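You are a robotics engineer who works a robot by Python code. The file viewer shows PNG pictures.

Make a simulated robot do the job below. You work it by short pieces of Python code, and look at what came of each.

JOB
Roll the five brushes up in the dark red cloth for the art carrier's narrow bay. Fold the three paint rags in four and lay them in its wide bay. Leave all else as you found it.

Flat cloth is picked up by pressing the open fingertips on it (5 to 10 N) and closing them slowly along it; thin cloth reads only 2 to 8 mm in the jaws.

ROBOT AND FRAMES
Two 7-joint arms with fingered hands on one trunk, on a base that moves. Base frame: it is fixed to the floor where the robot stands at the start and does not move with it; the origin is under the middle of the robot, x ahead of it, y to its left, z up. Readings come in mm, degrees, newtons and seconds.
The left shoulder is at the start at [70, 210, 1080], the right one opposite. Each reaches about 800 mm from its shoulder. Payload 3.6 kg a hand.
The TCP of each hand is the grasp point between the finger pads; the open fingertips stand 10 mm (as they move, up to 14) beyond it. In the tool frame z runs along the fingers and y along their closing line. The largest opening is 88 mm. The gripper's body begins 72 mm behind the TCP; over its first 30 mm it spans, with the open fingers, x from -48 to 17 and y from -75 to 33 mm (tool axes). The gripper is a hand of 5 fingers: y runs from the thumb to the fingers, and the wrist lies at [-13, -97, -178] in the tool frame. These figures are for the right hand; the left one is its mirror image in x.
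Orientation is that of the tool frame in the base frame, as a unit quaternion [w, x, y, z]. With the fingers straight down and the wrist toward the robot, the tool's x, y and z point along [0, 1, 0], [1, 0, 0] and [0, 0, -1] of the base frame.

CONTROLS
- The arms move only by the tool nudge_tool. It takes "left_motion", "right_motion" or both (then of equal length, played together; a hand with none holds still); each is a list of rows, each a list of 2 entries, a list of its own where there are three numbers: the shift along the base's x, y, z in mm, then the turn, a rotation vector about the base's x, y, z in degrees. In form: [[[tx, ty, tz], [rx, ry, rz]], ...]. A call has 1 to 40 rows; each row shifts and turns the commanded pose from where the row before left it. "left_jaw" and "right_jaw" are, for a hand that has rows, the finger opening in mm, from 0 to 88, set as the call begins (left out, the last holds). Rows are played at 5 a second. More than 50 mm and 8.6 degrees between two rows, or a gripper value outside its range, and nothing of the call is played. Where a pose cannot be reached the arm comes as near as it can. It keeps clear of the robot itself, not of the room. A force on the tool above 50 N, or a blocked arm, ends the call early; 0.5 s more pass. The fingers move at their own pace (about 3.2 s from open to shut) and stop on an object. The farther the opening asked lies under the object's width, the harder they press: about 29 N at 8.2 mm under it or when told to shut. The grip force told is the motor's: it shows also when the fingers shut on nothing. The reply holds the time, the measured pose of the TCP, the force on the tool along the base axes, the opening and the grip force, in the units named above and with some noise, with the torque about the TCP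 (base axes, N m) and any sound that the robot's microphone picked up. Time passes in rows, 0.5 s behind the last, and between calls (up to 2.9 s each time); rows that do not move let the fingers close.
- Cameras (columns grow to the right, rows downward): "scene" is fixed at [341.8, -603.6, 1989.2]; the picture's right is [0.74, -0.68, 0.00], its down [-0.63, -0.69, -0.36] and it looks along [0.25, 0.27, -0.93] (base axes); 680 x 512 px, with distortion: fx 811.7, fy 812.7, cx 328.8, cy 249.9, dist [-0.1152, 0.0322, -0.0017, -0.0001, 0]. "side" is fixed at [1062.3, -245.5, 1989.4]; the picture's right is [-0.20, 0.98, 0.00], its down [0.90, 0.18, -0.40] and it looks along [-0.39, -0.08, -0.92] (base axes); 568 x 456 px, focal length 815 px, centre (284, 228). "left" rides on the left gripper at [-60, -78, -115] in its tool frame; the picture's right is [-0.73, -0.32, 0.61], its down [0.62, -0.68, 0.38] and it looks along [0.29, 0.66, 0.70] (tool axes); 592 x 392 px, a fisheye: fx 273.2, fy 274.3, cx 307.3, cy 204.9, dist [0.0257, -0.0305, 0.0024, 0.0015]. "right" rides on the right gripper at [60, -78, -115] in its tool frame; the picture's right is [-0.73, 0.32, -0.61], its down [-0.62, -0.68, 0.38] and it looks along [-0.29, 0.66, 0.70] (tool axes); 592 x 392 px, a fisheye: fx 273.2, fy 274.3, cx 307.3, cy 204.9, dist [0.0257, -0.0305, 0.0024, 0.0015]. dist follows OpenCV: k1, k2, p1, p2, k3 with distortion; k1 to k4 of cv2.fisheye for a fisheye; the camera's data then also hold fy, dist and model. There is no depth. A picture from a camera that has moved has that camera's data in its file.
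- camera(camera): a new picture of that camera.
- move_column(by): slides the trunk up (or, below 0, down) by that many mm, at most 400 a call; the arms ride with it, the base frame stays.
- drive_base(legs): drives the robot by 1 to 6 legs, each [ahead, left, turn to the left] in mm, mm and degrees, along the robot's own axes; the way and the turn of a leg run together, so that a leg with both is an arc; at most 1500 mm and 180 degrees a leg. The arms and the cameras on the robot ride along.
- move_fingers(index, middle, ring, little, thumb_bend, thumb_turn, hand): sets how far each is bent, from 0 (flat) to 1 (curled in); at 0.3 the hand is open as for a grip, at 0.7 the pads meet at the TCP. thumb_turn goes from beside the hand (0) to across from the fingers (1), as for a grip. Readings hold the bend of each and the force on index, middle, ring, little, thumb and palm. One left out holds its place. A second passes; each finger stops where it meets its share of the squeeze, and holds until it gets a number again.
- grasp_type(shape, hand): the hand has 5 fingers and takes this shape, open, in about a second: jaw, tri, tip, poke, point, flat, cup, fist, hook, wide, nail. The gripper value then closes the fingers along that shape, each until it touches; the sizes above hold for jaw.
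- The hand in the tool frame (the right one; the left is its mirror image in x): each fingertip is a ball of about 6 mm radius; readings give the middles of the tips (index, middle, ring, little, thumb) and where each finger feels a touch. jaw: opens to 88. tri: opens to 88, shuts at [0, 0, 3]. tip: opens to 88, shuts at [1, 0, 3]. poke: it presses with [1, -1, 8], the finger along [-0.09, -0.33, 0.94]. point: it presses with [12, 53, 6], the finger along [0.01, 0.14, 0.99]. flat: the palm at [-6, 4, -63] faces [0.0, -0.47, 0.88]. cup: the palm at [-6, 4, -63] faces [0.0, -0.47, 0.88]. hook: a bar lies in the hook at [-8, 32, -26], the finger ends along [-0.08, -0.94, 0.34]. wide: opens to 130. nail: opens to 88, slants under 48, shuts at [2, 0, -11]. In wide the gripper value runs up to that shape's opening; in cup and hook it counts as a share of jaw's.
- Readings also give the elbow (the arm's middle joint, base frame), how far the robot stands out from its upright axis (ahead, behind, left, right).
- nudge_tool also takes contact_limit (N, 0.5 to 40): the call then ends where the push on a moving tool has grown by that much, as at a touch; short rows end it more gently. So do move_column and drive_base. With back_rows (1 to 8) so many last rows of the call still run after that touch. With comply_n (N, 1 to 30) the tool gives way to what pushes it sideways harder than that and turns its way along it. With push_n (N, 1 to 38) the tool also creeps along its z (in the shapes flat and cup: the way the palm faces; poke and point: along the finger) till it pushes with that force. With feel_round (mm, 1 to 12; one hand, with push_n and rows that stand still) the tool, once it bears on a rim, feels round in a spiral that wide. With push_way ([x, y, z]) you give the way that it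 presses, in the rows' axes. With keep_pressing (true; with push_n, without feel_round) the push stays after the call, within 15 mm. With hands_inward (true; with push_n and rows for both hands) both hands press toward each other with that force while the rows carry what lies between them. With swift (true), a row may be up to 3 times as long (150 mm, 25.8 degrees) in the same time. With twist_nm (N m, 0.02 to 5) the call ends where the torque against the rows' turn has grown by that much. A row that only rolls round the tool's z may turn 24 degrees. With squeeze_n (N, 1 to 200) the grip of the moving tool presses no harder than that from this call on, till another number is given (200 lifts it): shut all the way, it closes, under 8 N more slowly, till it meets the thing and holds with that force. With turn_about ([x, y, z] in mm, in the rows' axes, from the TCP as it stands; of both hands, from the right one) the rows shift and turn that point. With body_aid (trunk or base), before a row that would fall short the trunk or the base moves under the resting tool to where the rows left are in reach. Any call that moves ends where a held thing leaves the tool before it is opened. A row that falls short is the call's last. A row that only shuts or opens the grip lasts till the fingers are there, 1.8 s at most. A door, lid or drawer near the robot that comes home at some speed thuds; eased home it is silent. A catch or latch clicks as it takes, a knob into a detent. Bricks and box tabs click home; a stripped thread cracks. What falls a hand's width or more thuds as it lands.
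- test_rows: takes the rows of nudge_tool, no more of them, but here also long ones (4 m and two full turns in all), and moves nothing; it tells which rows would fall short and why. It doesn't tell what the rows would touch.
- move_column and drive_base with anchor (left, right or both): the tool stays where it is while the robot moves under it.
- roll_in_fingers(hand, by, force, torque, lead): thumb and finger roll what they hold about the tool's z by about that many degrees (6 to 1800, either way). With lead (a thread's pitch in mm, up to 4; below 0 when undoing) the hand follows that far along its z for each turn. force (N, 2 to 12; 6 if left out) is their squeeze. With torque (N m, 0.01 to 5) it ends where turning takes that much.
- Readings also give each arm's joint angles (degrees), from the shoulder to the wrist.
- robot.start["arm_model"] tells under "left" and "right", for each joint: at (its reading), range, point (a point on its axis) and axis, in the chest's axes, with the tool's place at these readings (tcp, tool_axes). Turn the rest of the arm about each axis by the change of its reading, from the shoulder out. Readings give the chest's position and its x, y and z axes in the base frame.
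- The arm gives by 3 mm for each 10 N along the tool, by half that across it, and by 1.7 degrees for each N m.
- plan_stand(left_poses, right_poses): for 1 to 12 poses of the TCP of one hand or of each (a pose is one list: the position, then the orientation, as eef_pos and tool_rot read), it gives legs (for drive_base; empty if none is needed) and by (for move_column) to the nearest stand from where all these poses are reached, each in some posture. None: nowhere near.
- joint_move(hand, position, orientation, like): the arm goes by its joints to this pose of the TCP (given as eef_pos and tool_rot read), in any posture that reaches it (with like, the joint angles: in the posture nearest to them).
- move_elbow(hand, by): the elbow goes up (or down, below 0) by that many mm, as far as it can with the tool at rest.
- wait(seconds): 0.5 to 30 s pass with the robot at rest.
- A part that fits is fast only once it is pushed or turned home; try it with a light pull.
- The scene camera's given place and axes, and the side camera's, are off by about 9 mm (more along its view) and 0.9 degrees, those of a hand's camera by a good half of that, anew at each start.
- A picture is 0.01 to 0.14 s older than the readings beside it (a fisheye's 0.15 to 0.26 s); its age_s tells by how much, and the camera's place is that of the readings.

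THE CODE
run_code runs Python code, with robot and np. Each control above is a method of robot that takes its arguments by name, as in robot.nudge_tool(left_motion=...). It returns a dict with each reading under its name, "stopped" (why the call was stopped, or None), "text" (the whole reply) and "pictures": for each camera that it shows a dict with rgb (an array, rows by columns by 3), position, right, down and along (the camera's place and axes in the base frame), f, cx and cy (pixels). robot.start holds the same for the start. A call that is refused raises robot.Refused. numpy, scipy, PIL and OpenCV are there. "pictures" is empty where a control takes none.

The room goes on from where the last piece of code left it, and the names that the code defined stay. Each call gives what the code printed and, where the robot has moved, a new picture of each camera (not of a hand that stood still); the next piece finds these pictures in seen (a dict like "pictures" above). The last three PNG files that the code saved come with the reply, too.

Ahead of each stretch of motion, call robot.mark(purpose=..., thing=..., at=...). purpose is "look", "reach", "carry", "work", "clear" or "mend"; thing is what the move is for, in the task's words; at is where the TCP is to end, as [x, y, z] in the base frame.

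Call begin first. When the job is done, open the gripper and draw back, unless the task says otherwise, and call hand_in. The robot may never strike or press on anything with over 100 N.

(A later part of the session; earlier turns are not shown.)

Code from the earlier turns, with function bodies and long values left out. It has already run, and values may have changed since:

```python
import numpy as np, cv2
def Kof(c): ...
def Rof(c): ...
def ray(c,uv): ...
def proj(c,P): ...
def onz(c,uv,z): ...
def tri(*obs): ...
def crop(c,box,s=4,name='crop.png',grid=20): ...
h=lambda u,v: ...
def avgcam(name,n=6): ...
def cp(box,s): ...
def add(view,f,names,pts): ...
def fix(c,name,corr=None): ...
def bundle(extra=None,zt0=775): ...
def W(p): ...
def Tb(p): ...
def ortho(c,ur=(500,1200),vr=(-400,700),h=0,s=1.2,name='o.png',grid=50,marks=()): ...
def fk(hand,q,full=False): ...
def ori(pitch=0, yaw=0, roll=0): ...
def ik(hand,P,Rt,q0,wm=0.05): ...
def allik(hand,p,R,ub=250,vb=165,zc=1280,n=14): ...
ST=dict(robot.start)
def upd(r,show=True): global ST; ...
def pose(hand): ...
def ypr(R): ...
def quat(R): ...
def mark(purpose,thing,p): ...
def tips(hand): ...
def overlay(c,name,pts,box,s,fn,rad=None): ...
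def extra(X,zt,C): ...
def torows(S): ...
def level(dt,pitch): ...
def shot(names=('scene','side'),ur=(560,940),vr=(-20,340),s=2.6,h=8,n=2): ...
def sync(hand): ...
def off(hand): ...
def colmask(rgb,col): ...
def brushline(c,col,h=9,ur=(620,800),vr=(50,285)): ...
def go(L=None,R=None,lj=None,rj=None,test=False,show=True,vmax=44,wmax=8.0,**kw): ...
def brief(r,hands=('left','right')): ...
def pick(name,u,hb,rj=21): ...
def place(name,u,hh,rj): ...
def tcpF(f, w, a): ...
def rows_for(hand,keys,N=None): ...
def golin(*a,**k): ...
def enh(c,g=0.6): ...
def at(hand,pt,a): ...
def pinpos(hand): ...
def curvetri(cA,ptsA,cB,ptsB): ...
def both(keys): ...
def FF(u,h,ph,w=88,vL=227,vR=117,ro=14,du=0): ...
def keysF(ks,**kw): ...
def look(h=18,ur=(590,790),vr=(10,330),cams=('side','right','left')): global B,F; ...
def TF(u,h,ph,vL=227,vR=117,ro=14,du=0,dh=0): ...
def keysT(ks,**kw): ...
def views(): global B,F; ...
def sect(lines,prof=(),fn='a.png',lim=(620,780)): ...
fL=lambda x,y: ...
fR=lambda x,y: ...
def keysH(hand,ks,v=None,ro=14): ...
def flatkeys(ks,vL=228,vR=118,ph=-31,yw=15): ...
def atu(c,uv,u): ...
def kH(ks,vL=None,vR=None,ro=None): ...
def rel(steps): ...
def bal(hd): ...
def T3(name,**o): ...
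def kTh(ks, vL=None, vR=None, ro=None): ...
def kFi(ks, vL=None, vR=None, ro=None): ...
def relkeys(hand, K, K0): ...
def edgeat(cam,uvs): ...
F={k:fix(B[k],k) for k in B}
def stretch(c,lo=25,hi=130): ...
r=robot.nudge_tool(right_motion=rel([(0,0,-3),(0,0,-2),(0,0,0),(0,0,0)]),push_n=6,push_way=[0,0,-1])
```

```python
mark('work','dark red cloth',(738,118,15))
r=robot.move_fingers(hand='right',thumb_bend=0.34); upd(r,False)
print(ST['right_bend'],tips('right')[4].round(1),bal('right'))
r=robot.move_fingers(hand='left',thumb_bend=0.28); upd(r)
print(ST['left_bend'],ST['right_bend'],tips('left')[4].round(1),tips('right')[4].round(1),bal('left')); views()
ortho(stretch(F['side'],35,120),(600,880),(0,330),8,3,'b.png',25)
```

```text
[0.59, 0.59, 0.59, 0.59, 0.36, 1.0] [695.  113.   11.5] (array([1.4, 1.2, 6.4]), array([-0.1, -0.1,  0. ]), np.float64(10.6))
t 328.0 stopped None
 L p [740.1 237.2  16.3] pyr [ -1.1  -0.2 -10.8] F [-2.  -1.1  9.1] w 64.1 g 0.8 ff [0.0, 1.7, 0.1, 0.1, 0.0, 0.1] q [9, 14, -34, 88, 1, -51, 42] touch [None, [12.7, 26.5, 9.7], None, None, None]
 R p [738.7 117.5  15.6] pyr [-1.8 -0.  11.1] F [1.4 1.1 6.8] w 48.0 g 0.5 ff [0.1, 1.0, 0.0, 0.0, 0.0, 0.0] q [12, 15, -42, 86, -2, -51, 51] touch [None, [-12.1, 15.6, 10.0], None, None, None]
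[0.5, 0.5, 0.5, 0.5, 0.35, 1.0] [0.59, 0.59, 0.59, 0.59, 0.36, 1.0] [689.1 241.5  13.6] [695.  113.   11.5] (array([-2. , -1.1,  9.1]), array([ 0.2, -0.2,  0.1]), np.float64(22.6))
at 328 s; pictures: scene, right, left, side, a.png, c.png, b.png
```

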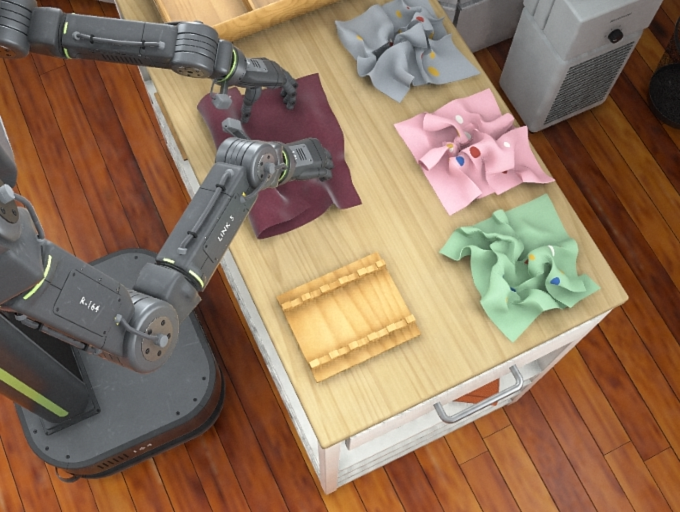

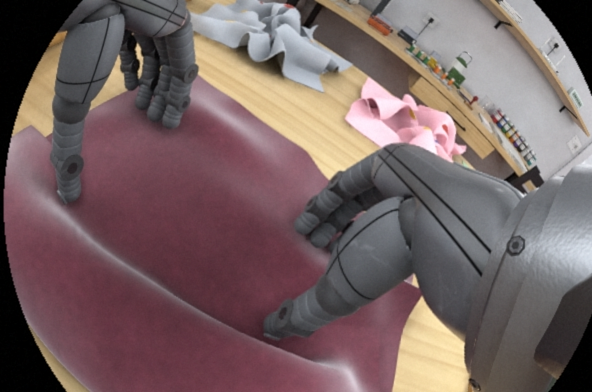

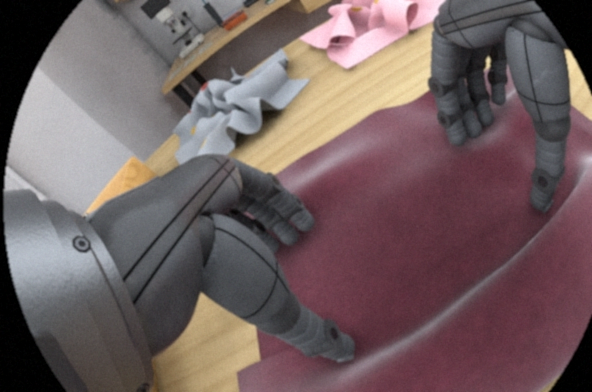

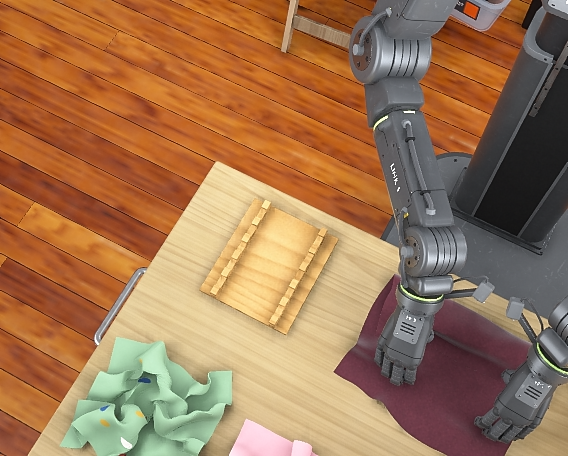

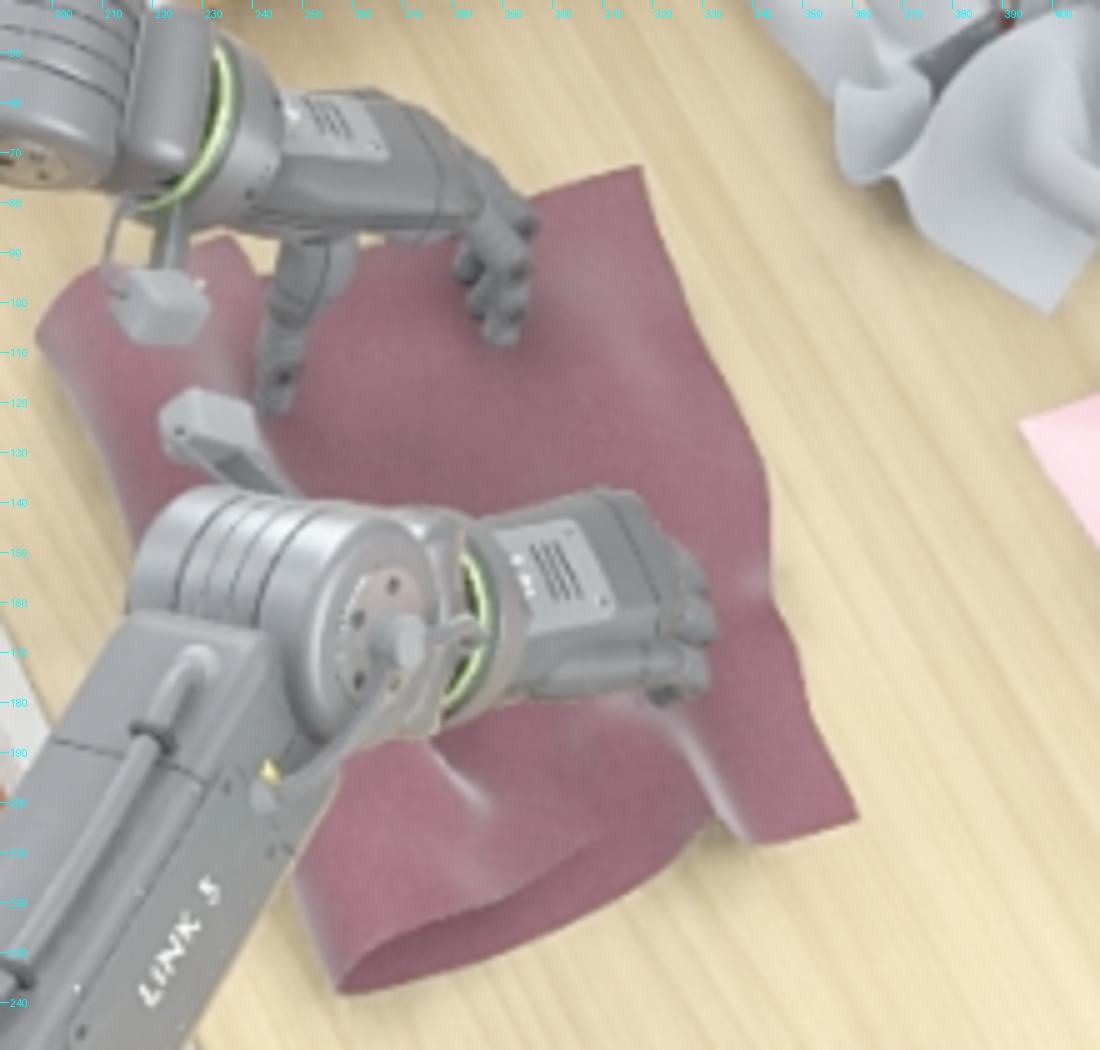

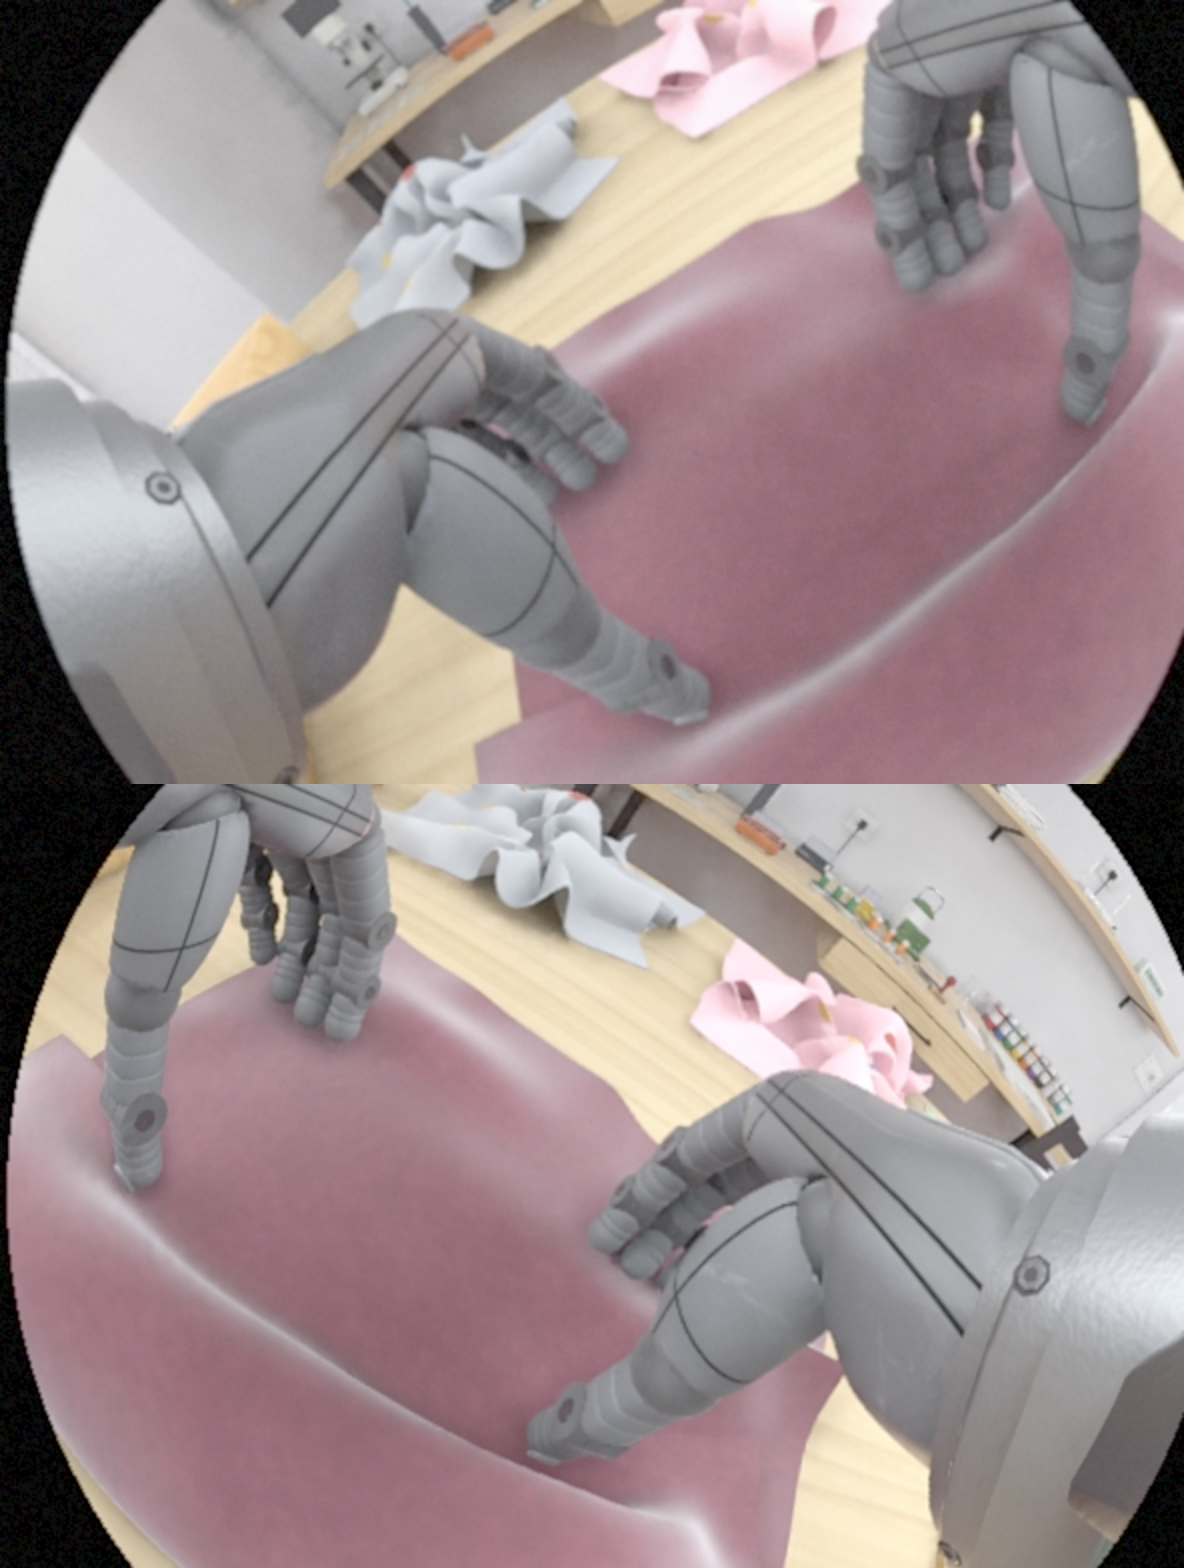

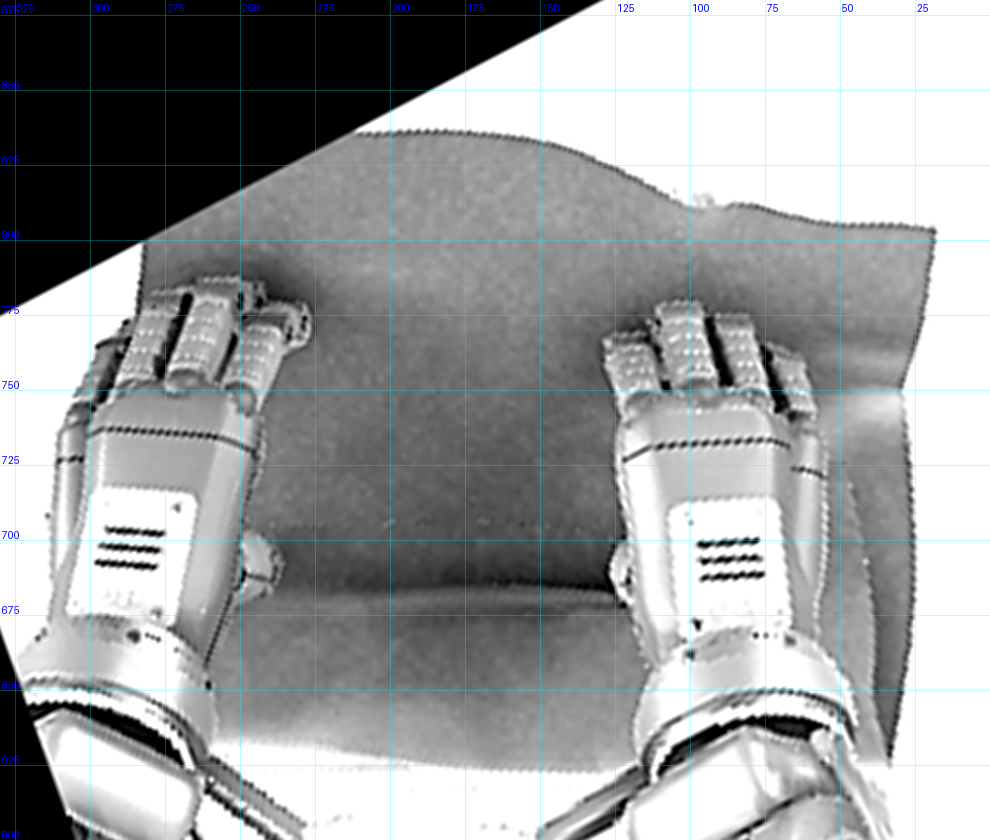

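```python
sync('left');sync('right')
VL,VR,RO=230,72,0
L=[(1,(740,237,27),(-1,0,-11)),(3,(762,236,34),(0,0,-8)),(7,(805,230,30),(0.7,0,0))]
R=[(1,(739,117,27),(-2,0,11)),(3,(752,104,36),(-1,0,8)),(7,(780,72,32),(0.7,0,0))]
r=go(L=L,R=R,test=True)
if 'every row' in r['text']:
    mark('reach','dark red cloth',(793,151,30))
    r=go(L=L,R=R,lj=36,rj=36); views()
    ortho(stretch(F['left'],35,160),(700,880),(0,330),4,3,'a.png',10)
    ortho(stretch(F['right'],35,160),(700,880),(0,330),4,3,'b.png',10)
```

```text
7 every row is in reach
left fingertips at the last pose, as now bent (base frame): [[862.0, -32.0, 822.0], [866.0, -19.0, 821.0], [872.0, -6.0, 825.0], [877.0, 6.0, 835.0], [790.0, -1.0, 825.0]]
right fingertips at the last pose, as now bent (base frame): [[784.0, -163.0, 824.0], [779.0, -177.0, 824.0], [776.0, -190.0, 827.0], [773.0, -203.0, 837.0], [722.0, -153.0, 826.0]]
t 330.2 stopped None
 L p [804.9 229.7  29.9] pyr [ 1.1  0.4 -0.1] F [-0.3  0.2  0.4] w 36.2 g 0.1 ff [0.1, 0.0, 0.1, 0.0, 0.0, 0.1] q [24, 8, -40, 74, -2, -59, 42] touch None
 R p [779.3  72.3  31.3] pyr [ 1.1  0.1 -0. ] F [ 0.1  0.7 -1.1] w 35.8 g 0.0 ff [0.0, 0.1, 0.0, 0.0, 0.1, 0.0] q [20, 15, -42, 82, 0, -61, 44] touch None
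at 330 s; pictures: scene, right, left, side, c.png, a.png, b.png
```

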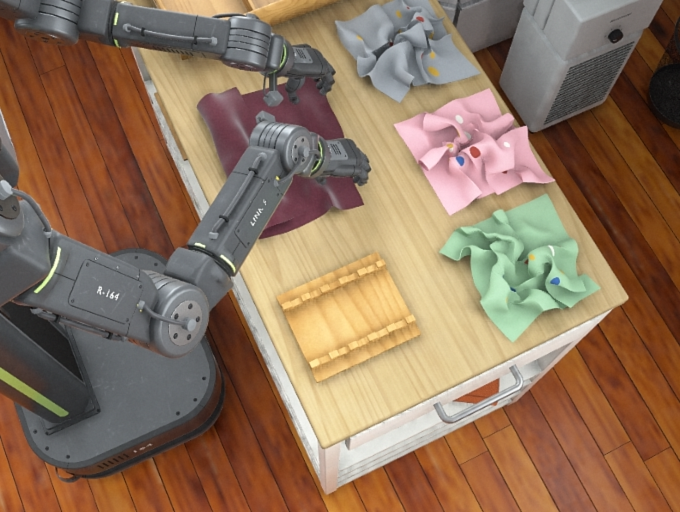

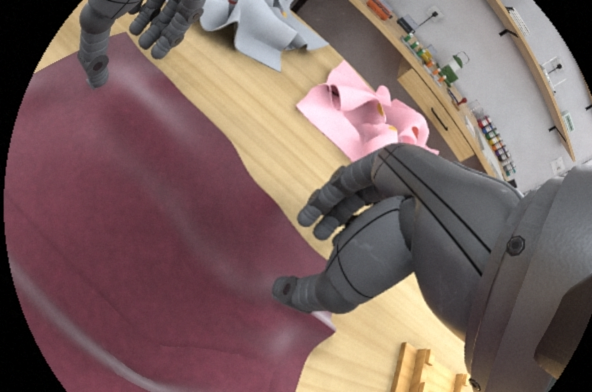

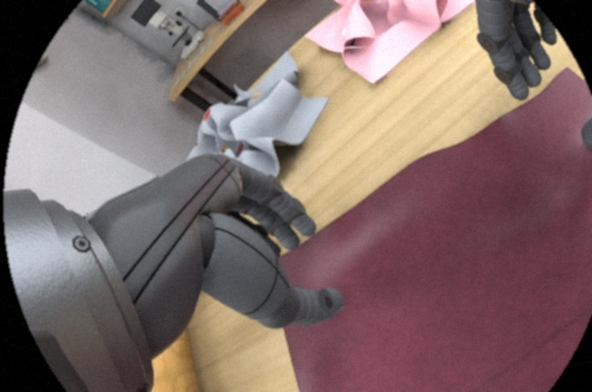

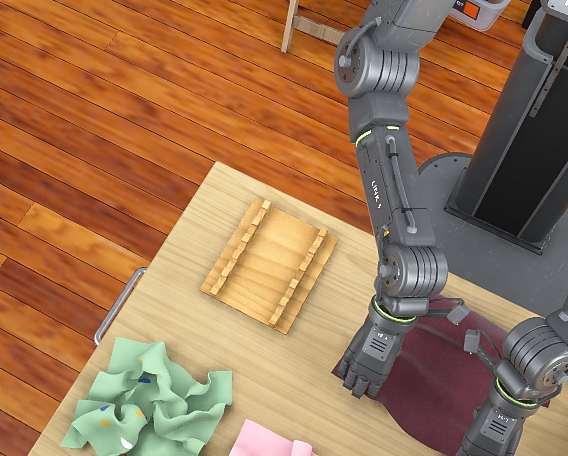

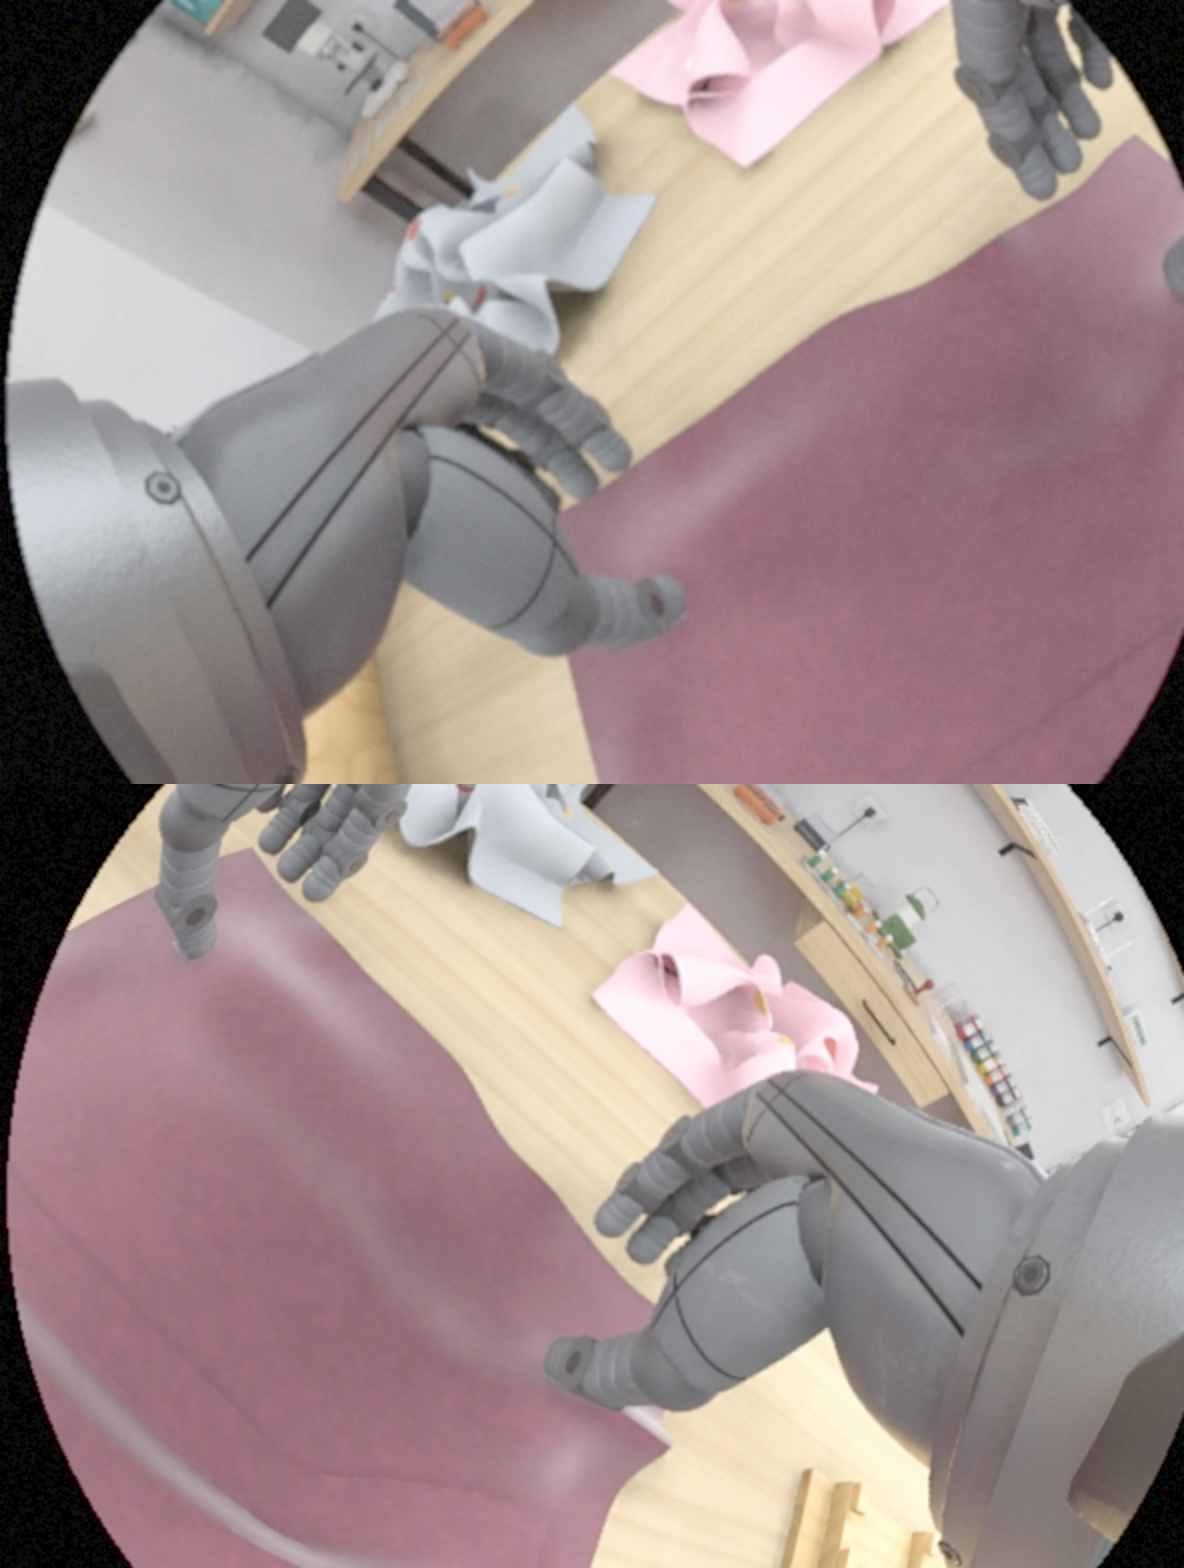

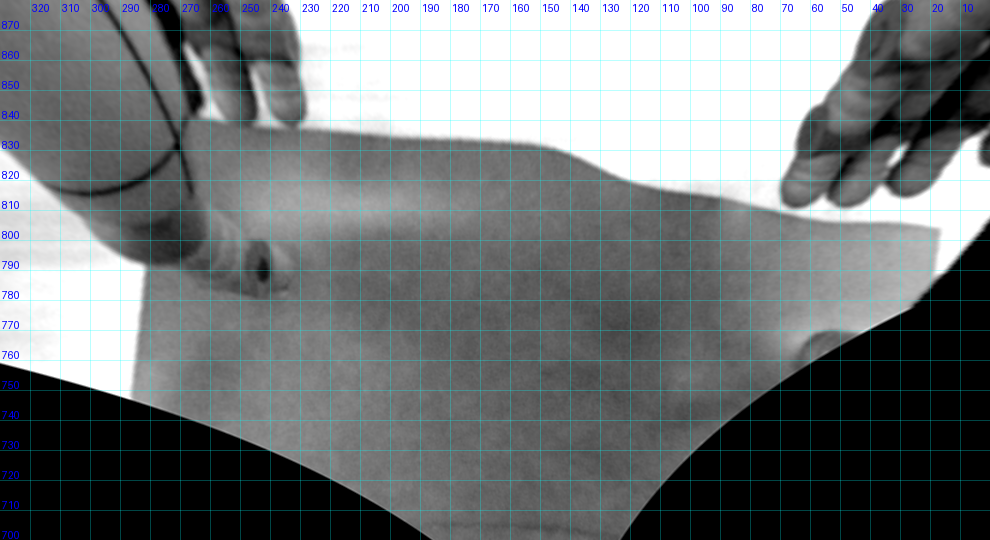

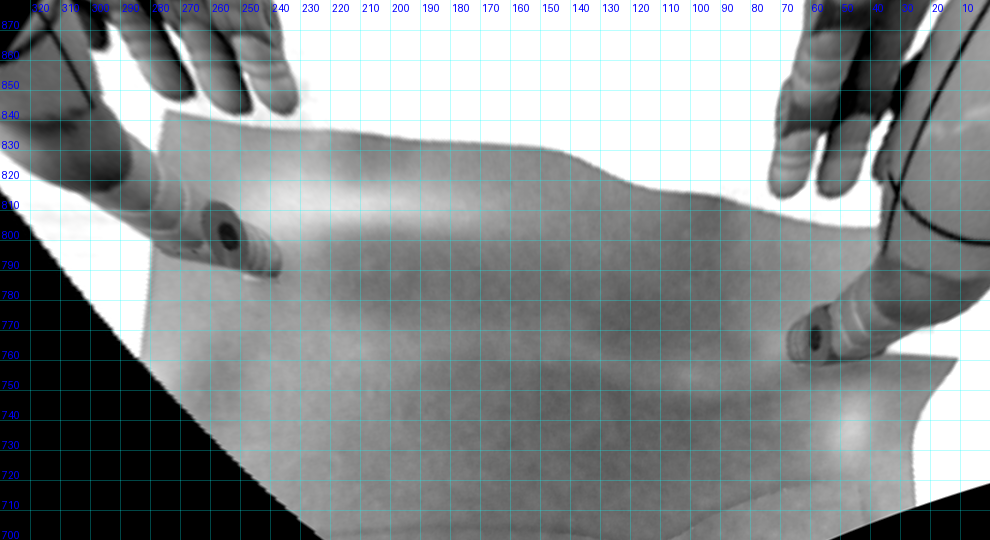

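```python
mark('reach','dark red cloth',(791,151,15))
r=go(L=[(2,(806,230,20),(0.7,0,0)),(3,(806,230,16),(0.7,0,0))],R=[(2,(777,72,20),(0.7,0,0)),(3,(777,72,16),(0.7,0,0))],show=False)
z=rel([(0,0,0)]*3)
r=robot.nudge_tool(left_motion=z,right_motion=z,push_n=7.5,push_way=[0,0,-1]); upd(r)
print(bal('left'),bal('right'),tips('left').round(1),tips('right').round(1))
views()
ortho(stretch(F['left'],35,160),(700,880),(0,330),4,3,'a.png',10)
ortho(stretch(F['right'],35,160),(700,880),(0,330),4,3,'b.png',10)
```

```text
t 332.6 stopped None
 L p [806.3 230.3  14.9] pyr [ 0.5  0.5 -0.2] F [-0.5 -0.5  8.8] w 35.0 g 0.1 ff [0.1, 0.0, 0.0, 0.0, 0.0, 0.1] q [24, 7, -40, 69, -3, -55, 43] touch None
 R p [776.8  72.7  14.6] pyr [0.3 0.1 0.2] F [ 0.  -1.1  7.6] w 35.3 g 0.1 ff [0.0, 0.0, 0.0, 0.0, 0.0, 0.0] q [20, 14, -43, 79, -2, -57, 45] touch None
(array([-0.5, -0.5,  8.8]), array([ 0.1, -0.1,  0. ]), np.float64(12.3)) (array([ 0. , -1.1,  7.6]), array([ 0.1, -0.2,  0. ]), np.float64(21.0)) [[828.9 225.1  11.5]
 [829.8 239.5  11.3]
 [830.9 253.7  14.6]
 [831.  265.5  24.4]
 [780.7 230.   12.1]] [[799.9  78.1  10.1]
 [800.7  63.8  11.5]
 [802.6  49.8  14. ]
 [802.4  36.9  23.8]
 [753.   72.6  13.1]]
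at 333 s; pictures: scene, right, left, side, c.png, a.png, b.png
```

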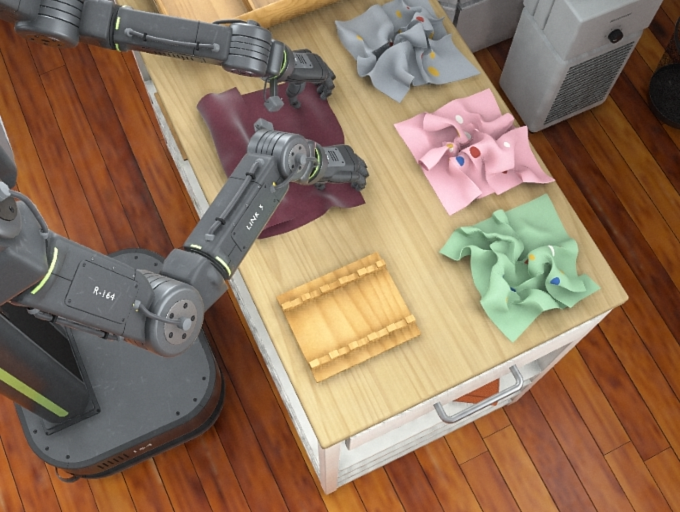

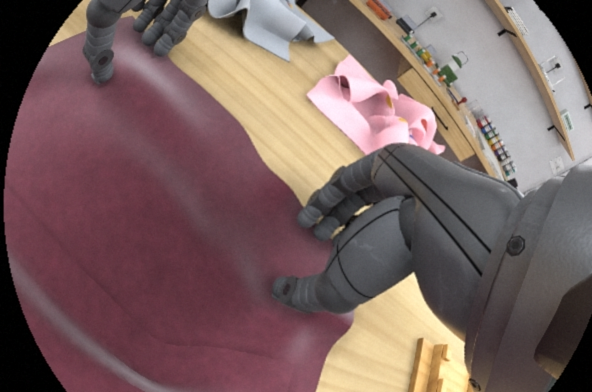

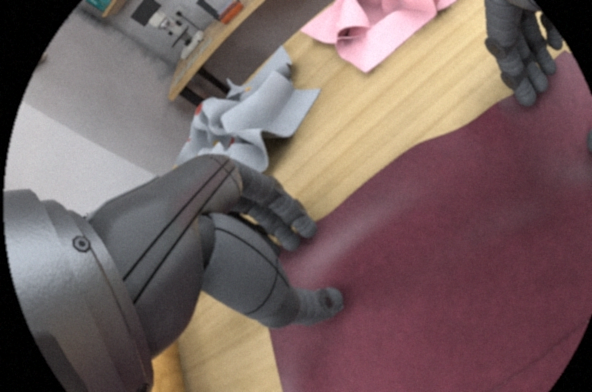

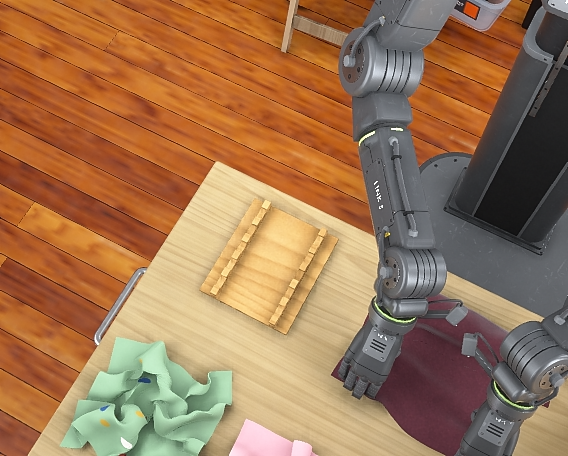

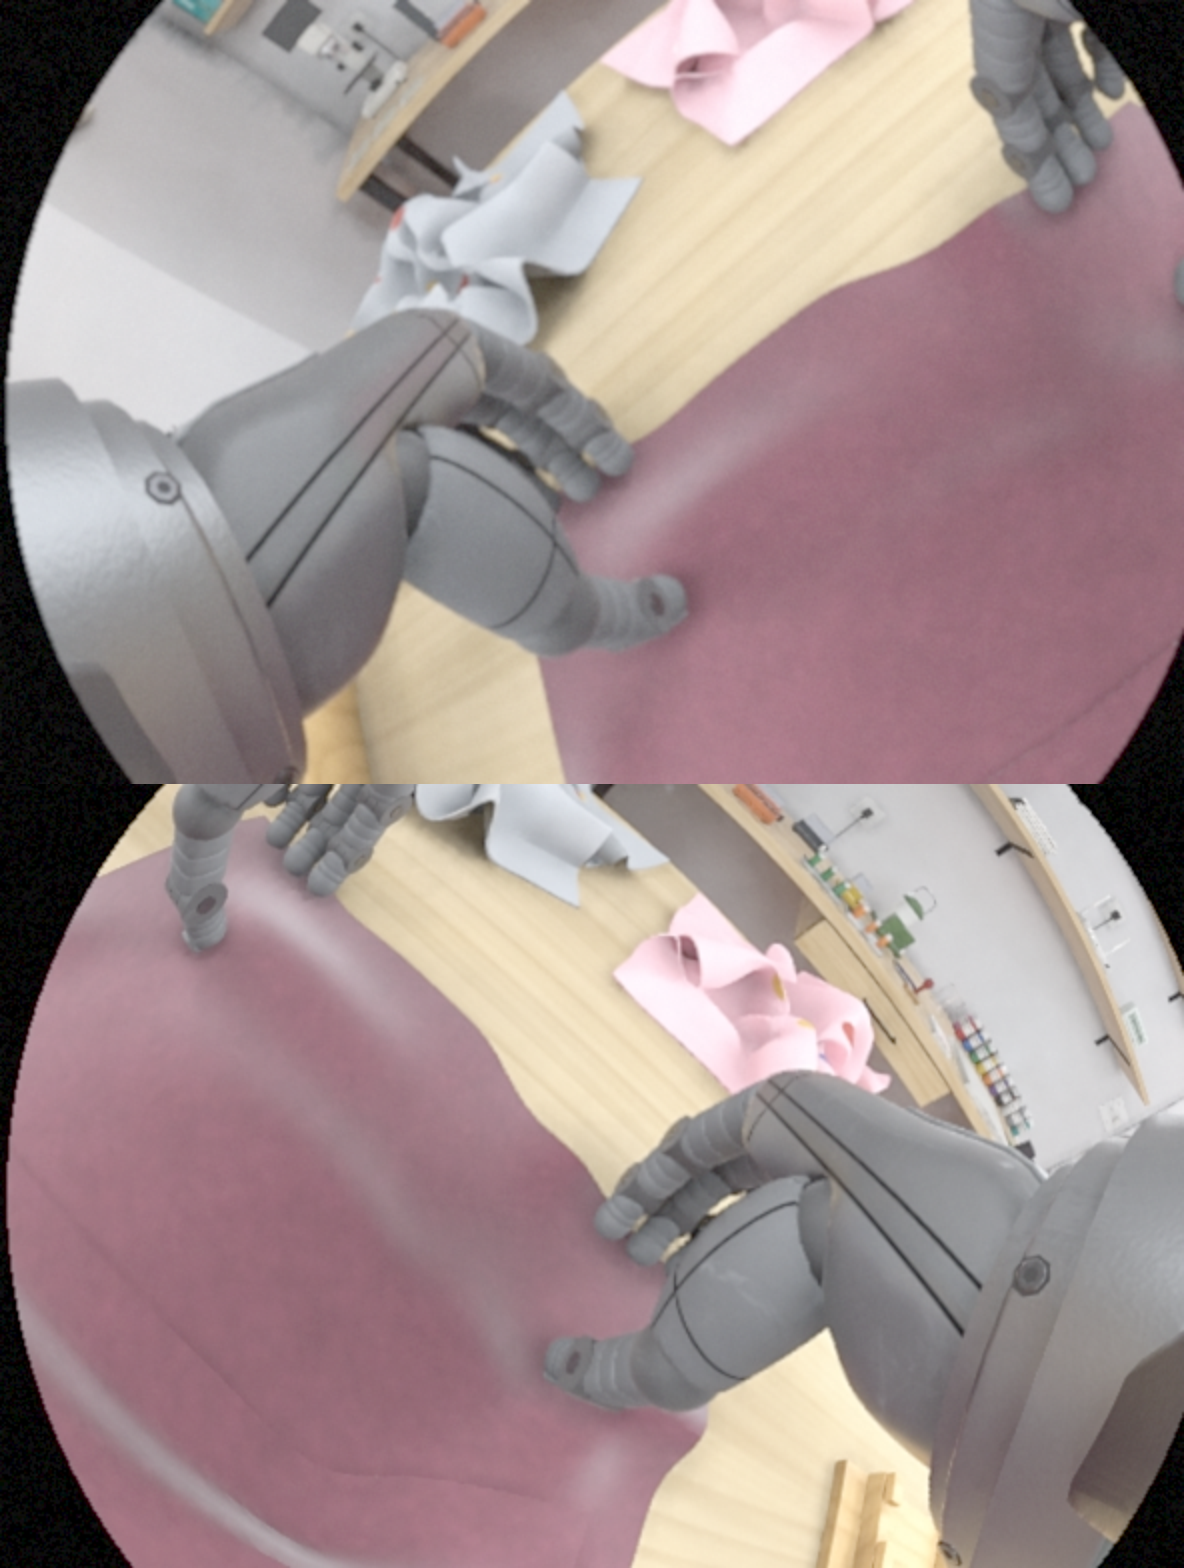

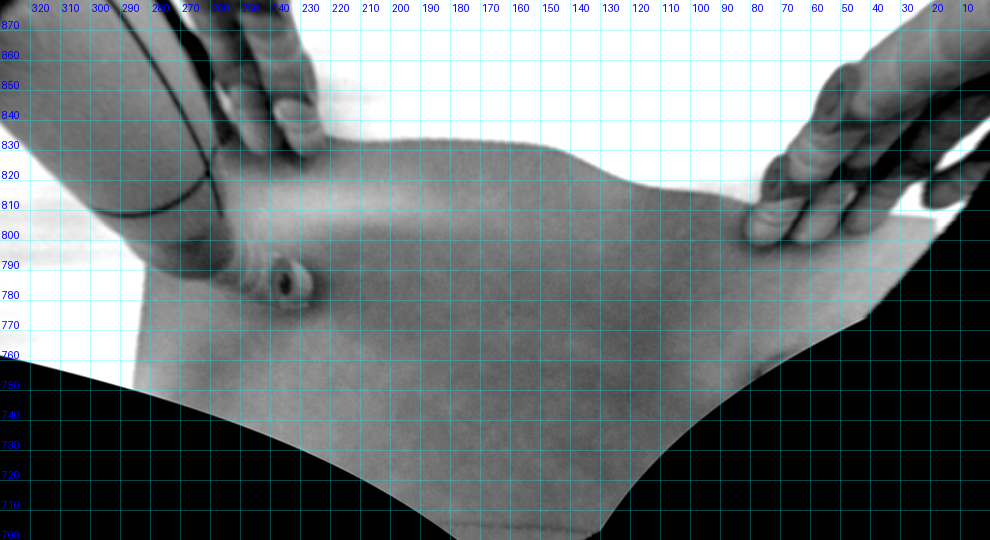

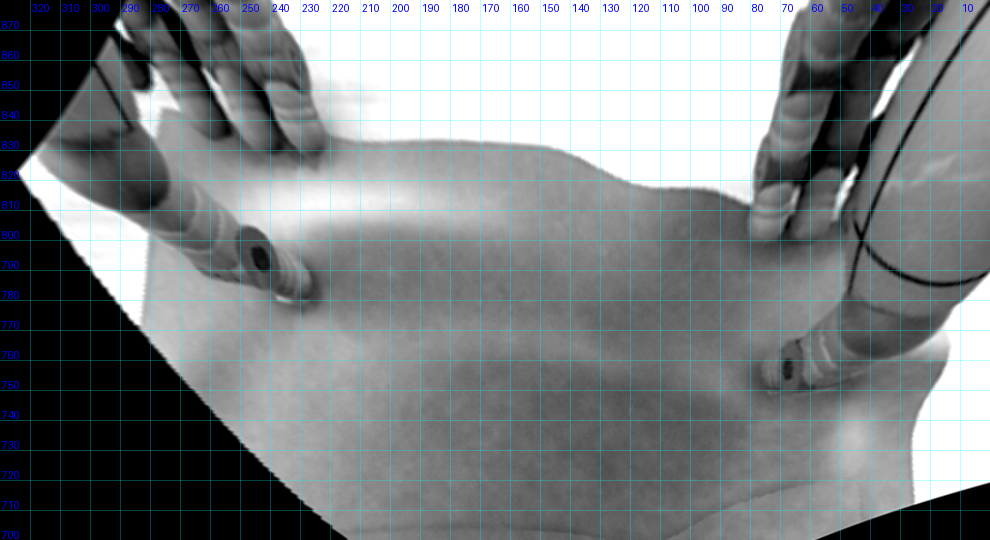

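```python
mark('reach','dark red cloth',(791,151,15))
zl=rel([(0,0,0,-0.8)]+[(0,0,0)]*8); zr=rel([(0,0,0,-1.6)]+[(0,0,0)]*8)
r=robot.nudge_tool(left_motion=zl,right_motion=zr,left_jaw=0,right_jaw=0,push_n=7.5,push_way=[0,0,-1],squeeze_n=200); upd(r)
def grip():
    for hd in ('left','right'):
        t=tips(hd); print(hd,np.linalg.norm(t[0]-t[4]).round(1),np.array(ST[hd+'_fingertips']).round(1)[[0,1,2,4]].tolist())
grip(); views()
```

```text
t 335.0 stopped None
 L p [806.1 230.2  13.7] pyr [ 0.3  0.3 -0.2] F [-0.2  0.7  5.2] w 3.4 g 29.2 ff [0.1, 0.0, 0.0, 0.1, 0.0, 0.0] q [24, 7, -40, 69, -4, -55, 43] touch None
 R p [776.5  72.4  13. ] pyr [-0.7  0.1 -0.1] F [0.8 0.9 2.3] w 0.0 g 28.9 ff [0.1, 0.1, 0.0, 0.0, 0.0, 0.0] q [19, 14, -43, 79, -3, -56, 46] touch None
left 13.1 [[-8.3, 8.7, 2.3], [7.6, 1.0, 1.7], [22.8, 2.5, 0.2], [-4.0, -3.4, -0.3]]
right 10.3 [[4.7, -3.2, 1.8], [-9.1, -0.6, 1.3], [-23.0, -0.6, -0.4], [-0.7, 4.8, -1.9]]
at 336 s; pictures: scene, right, left, side, a.png, b.png, c.png
```

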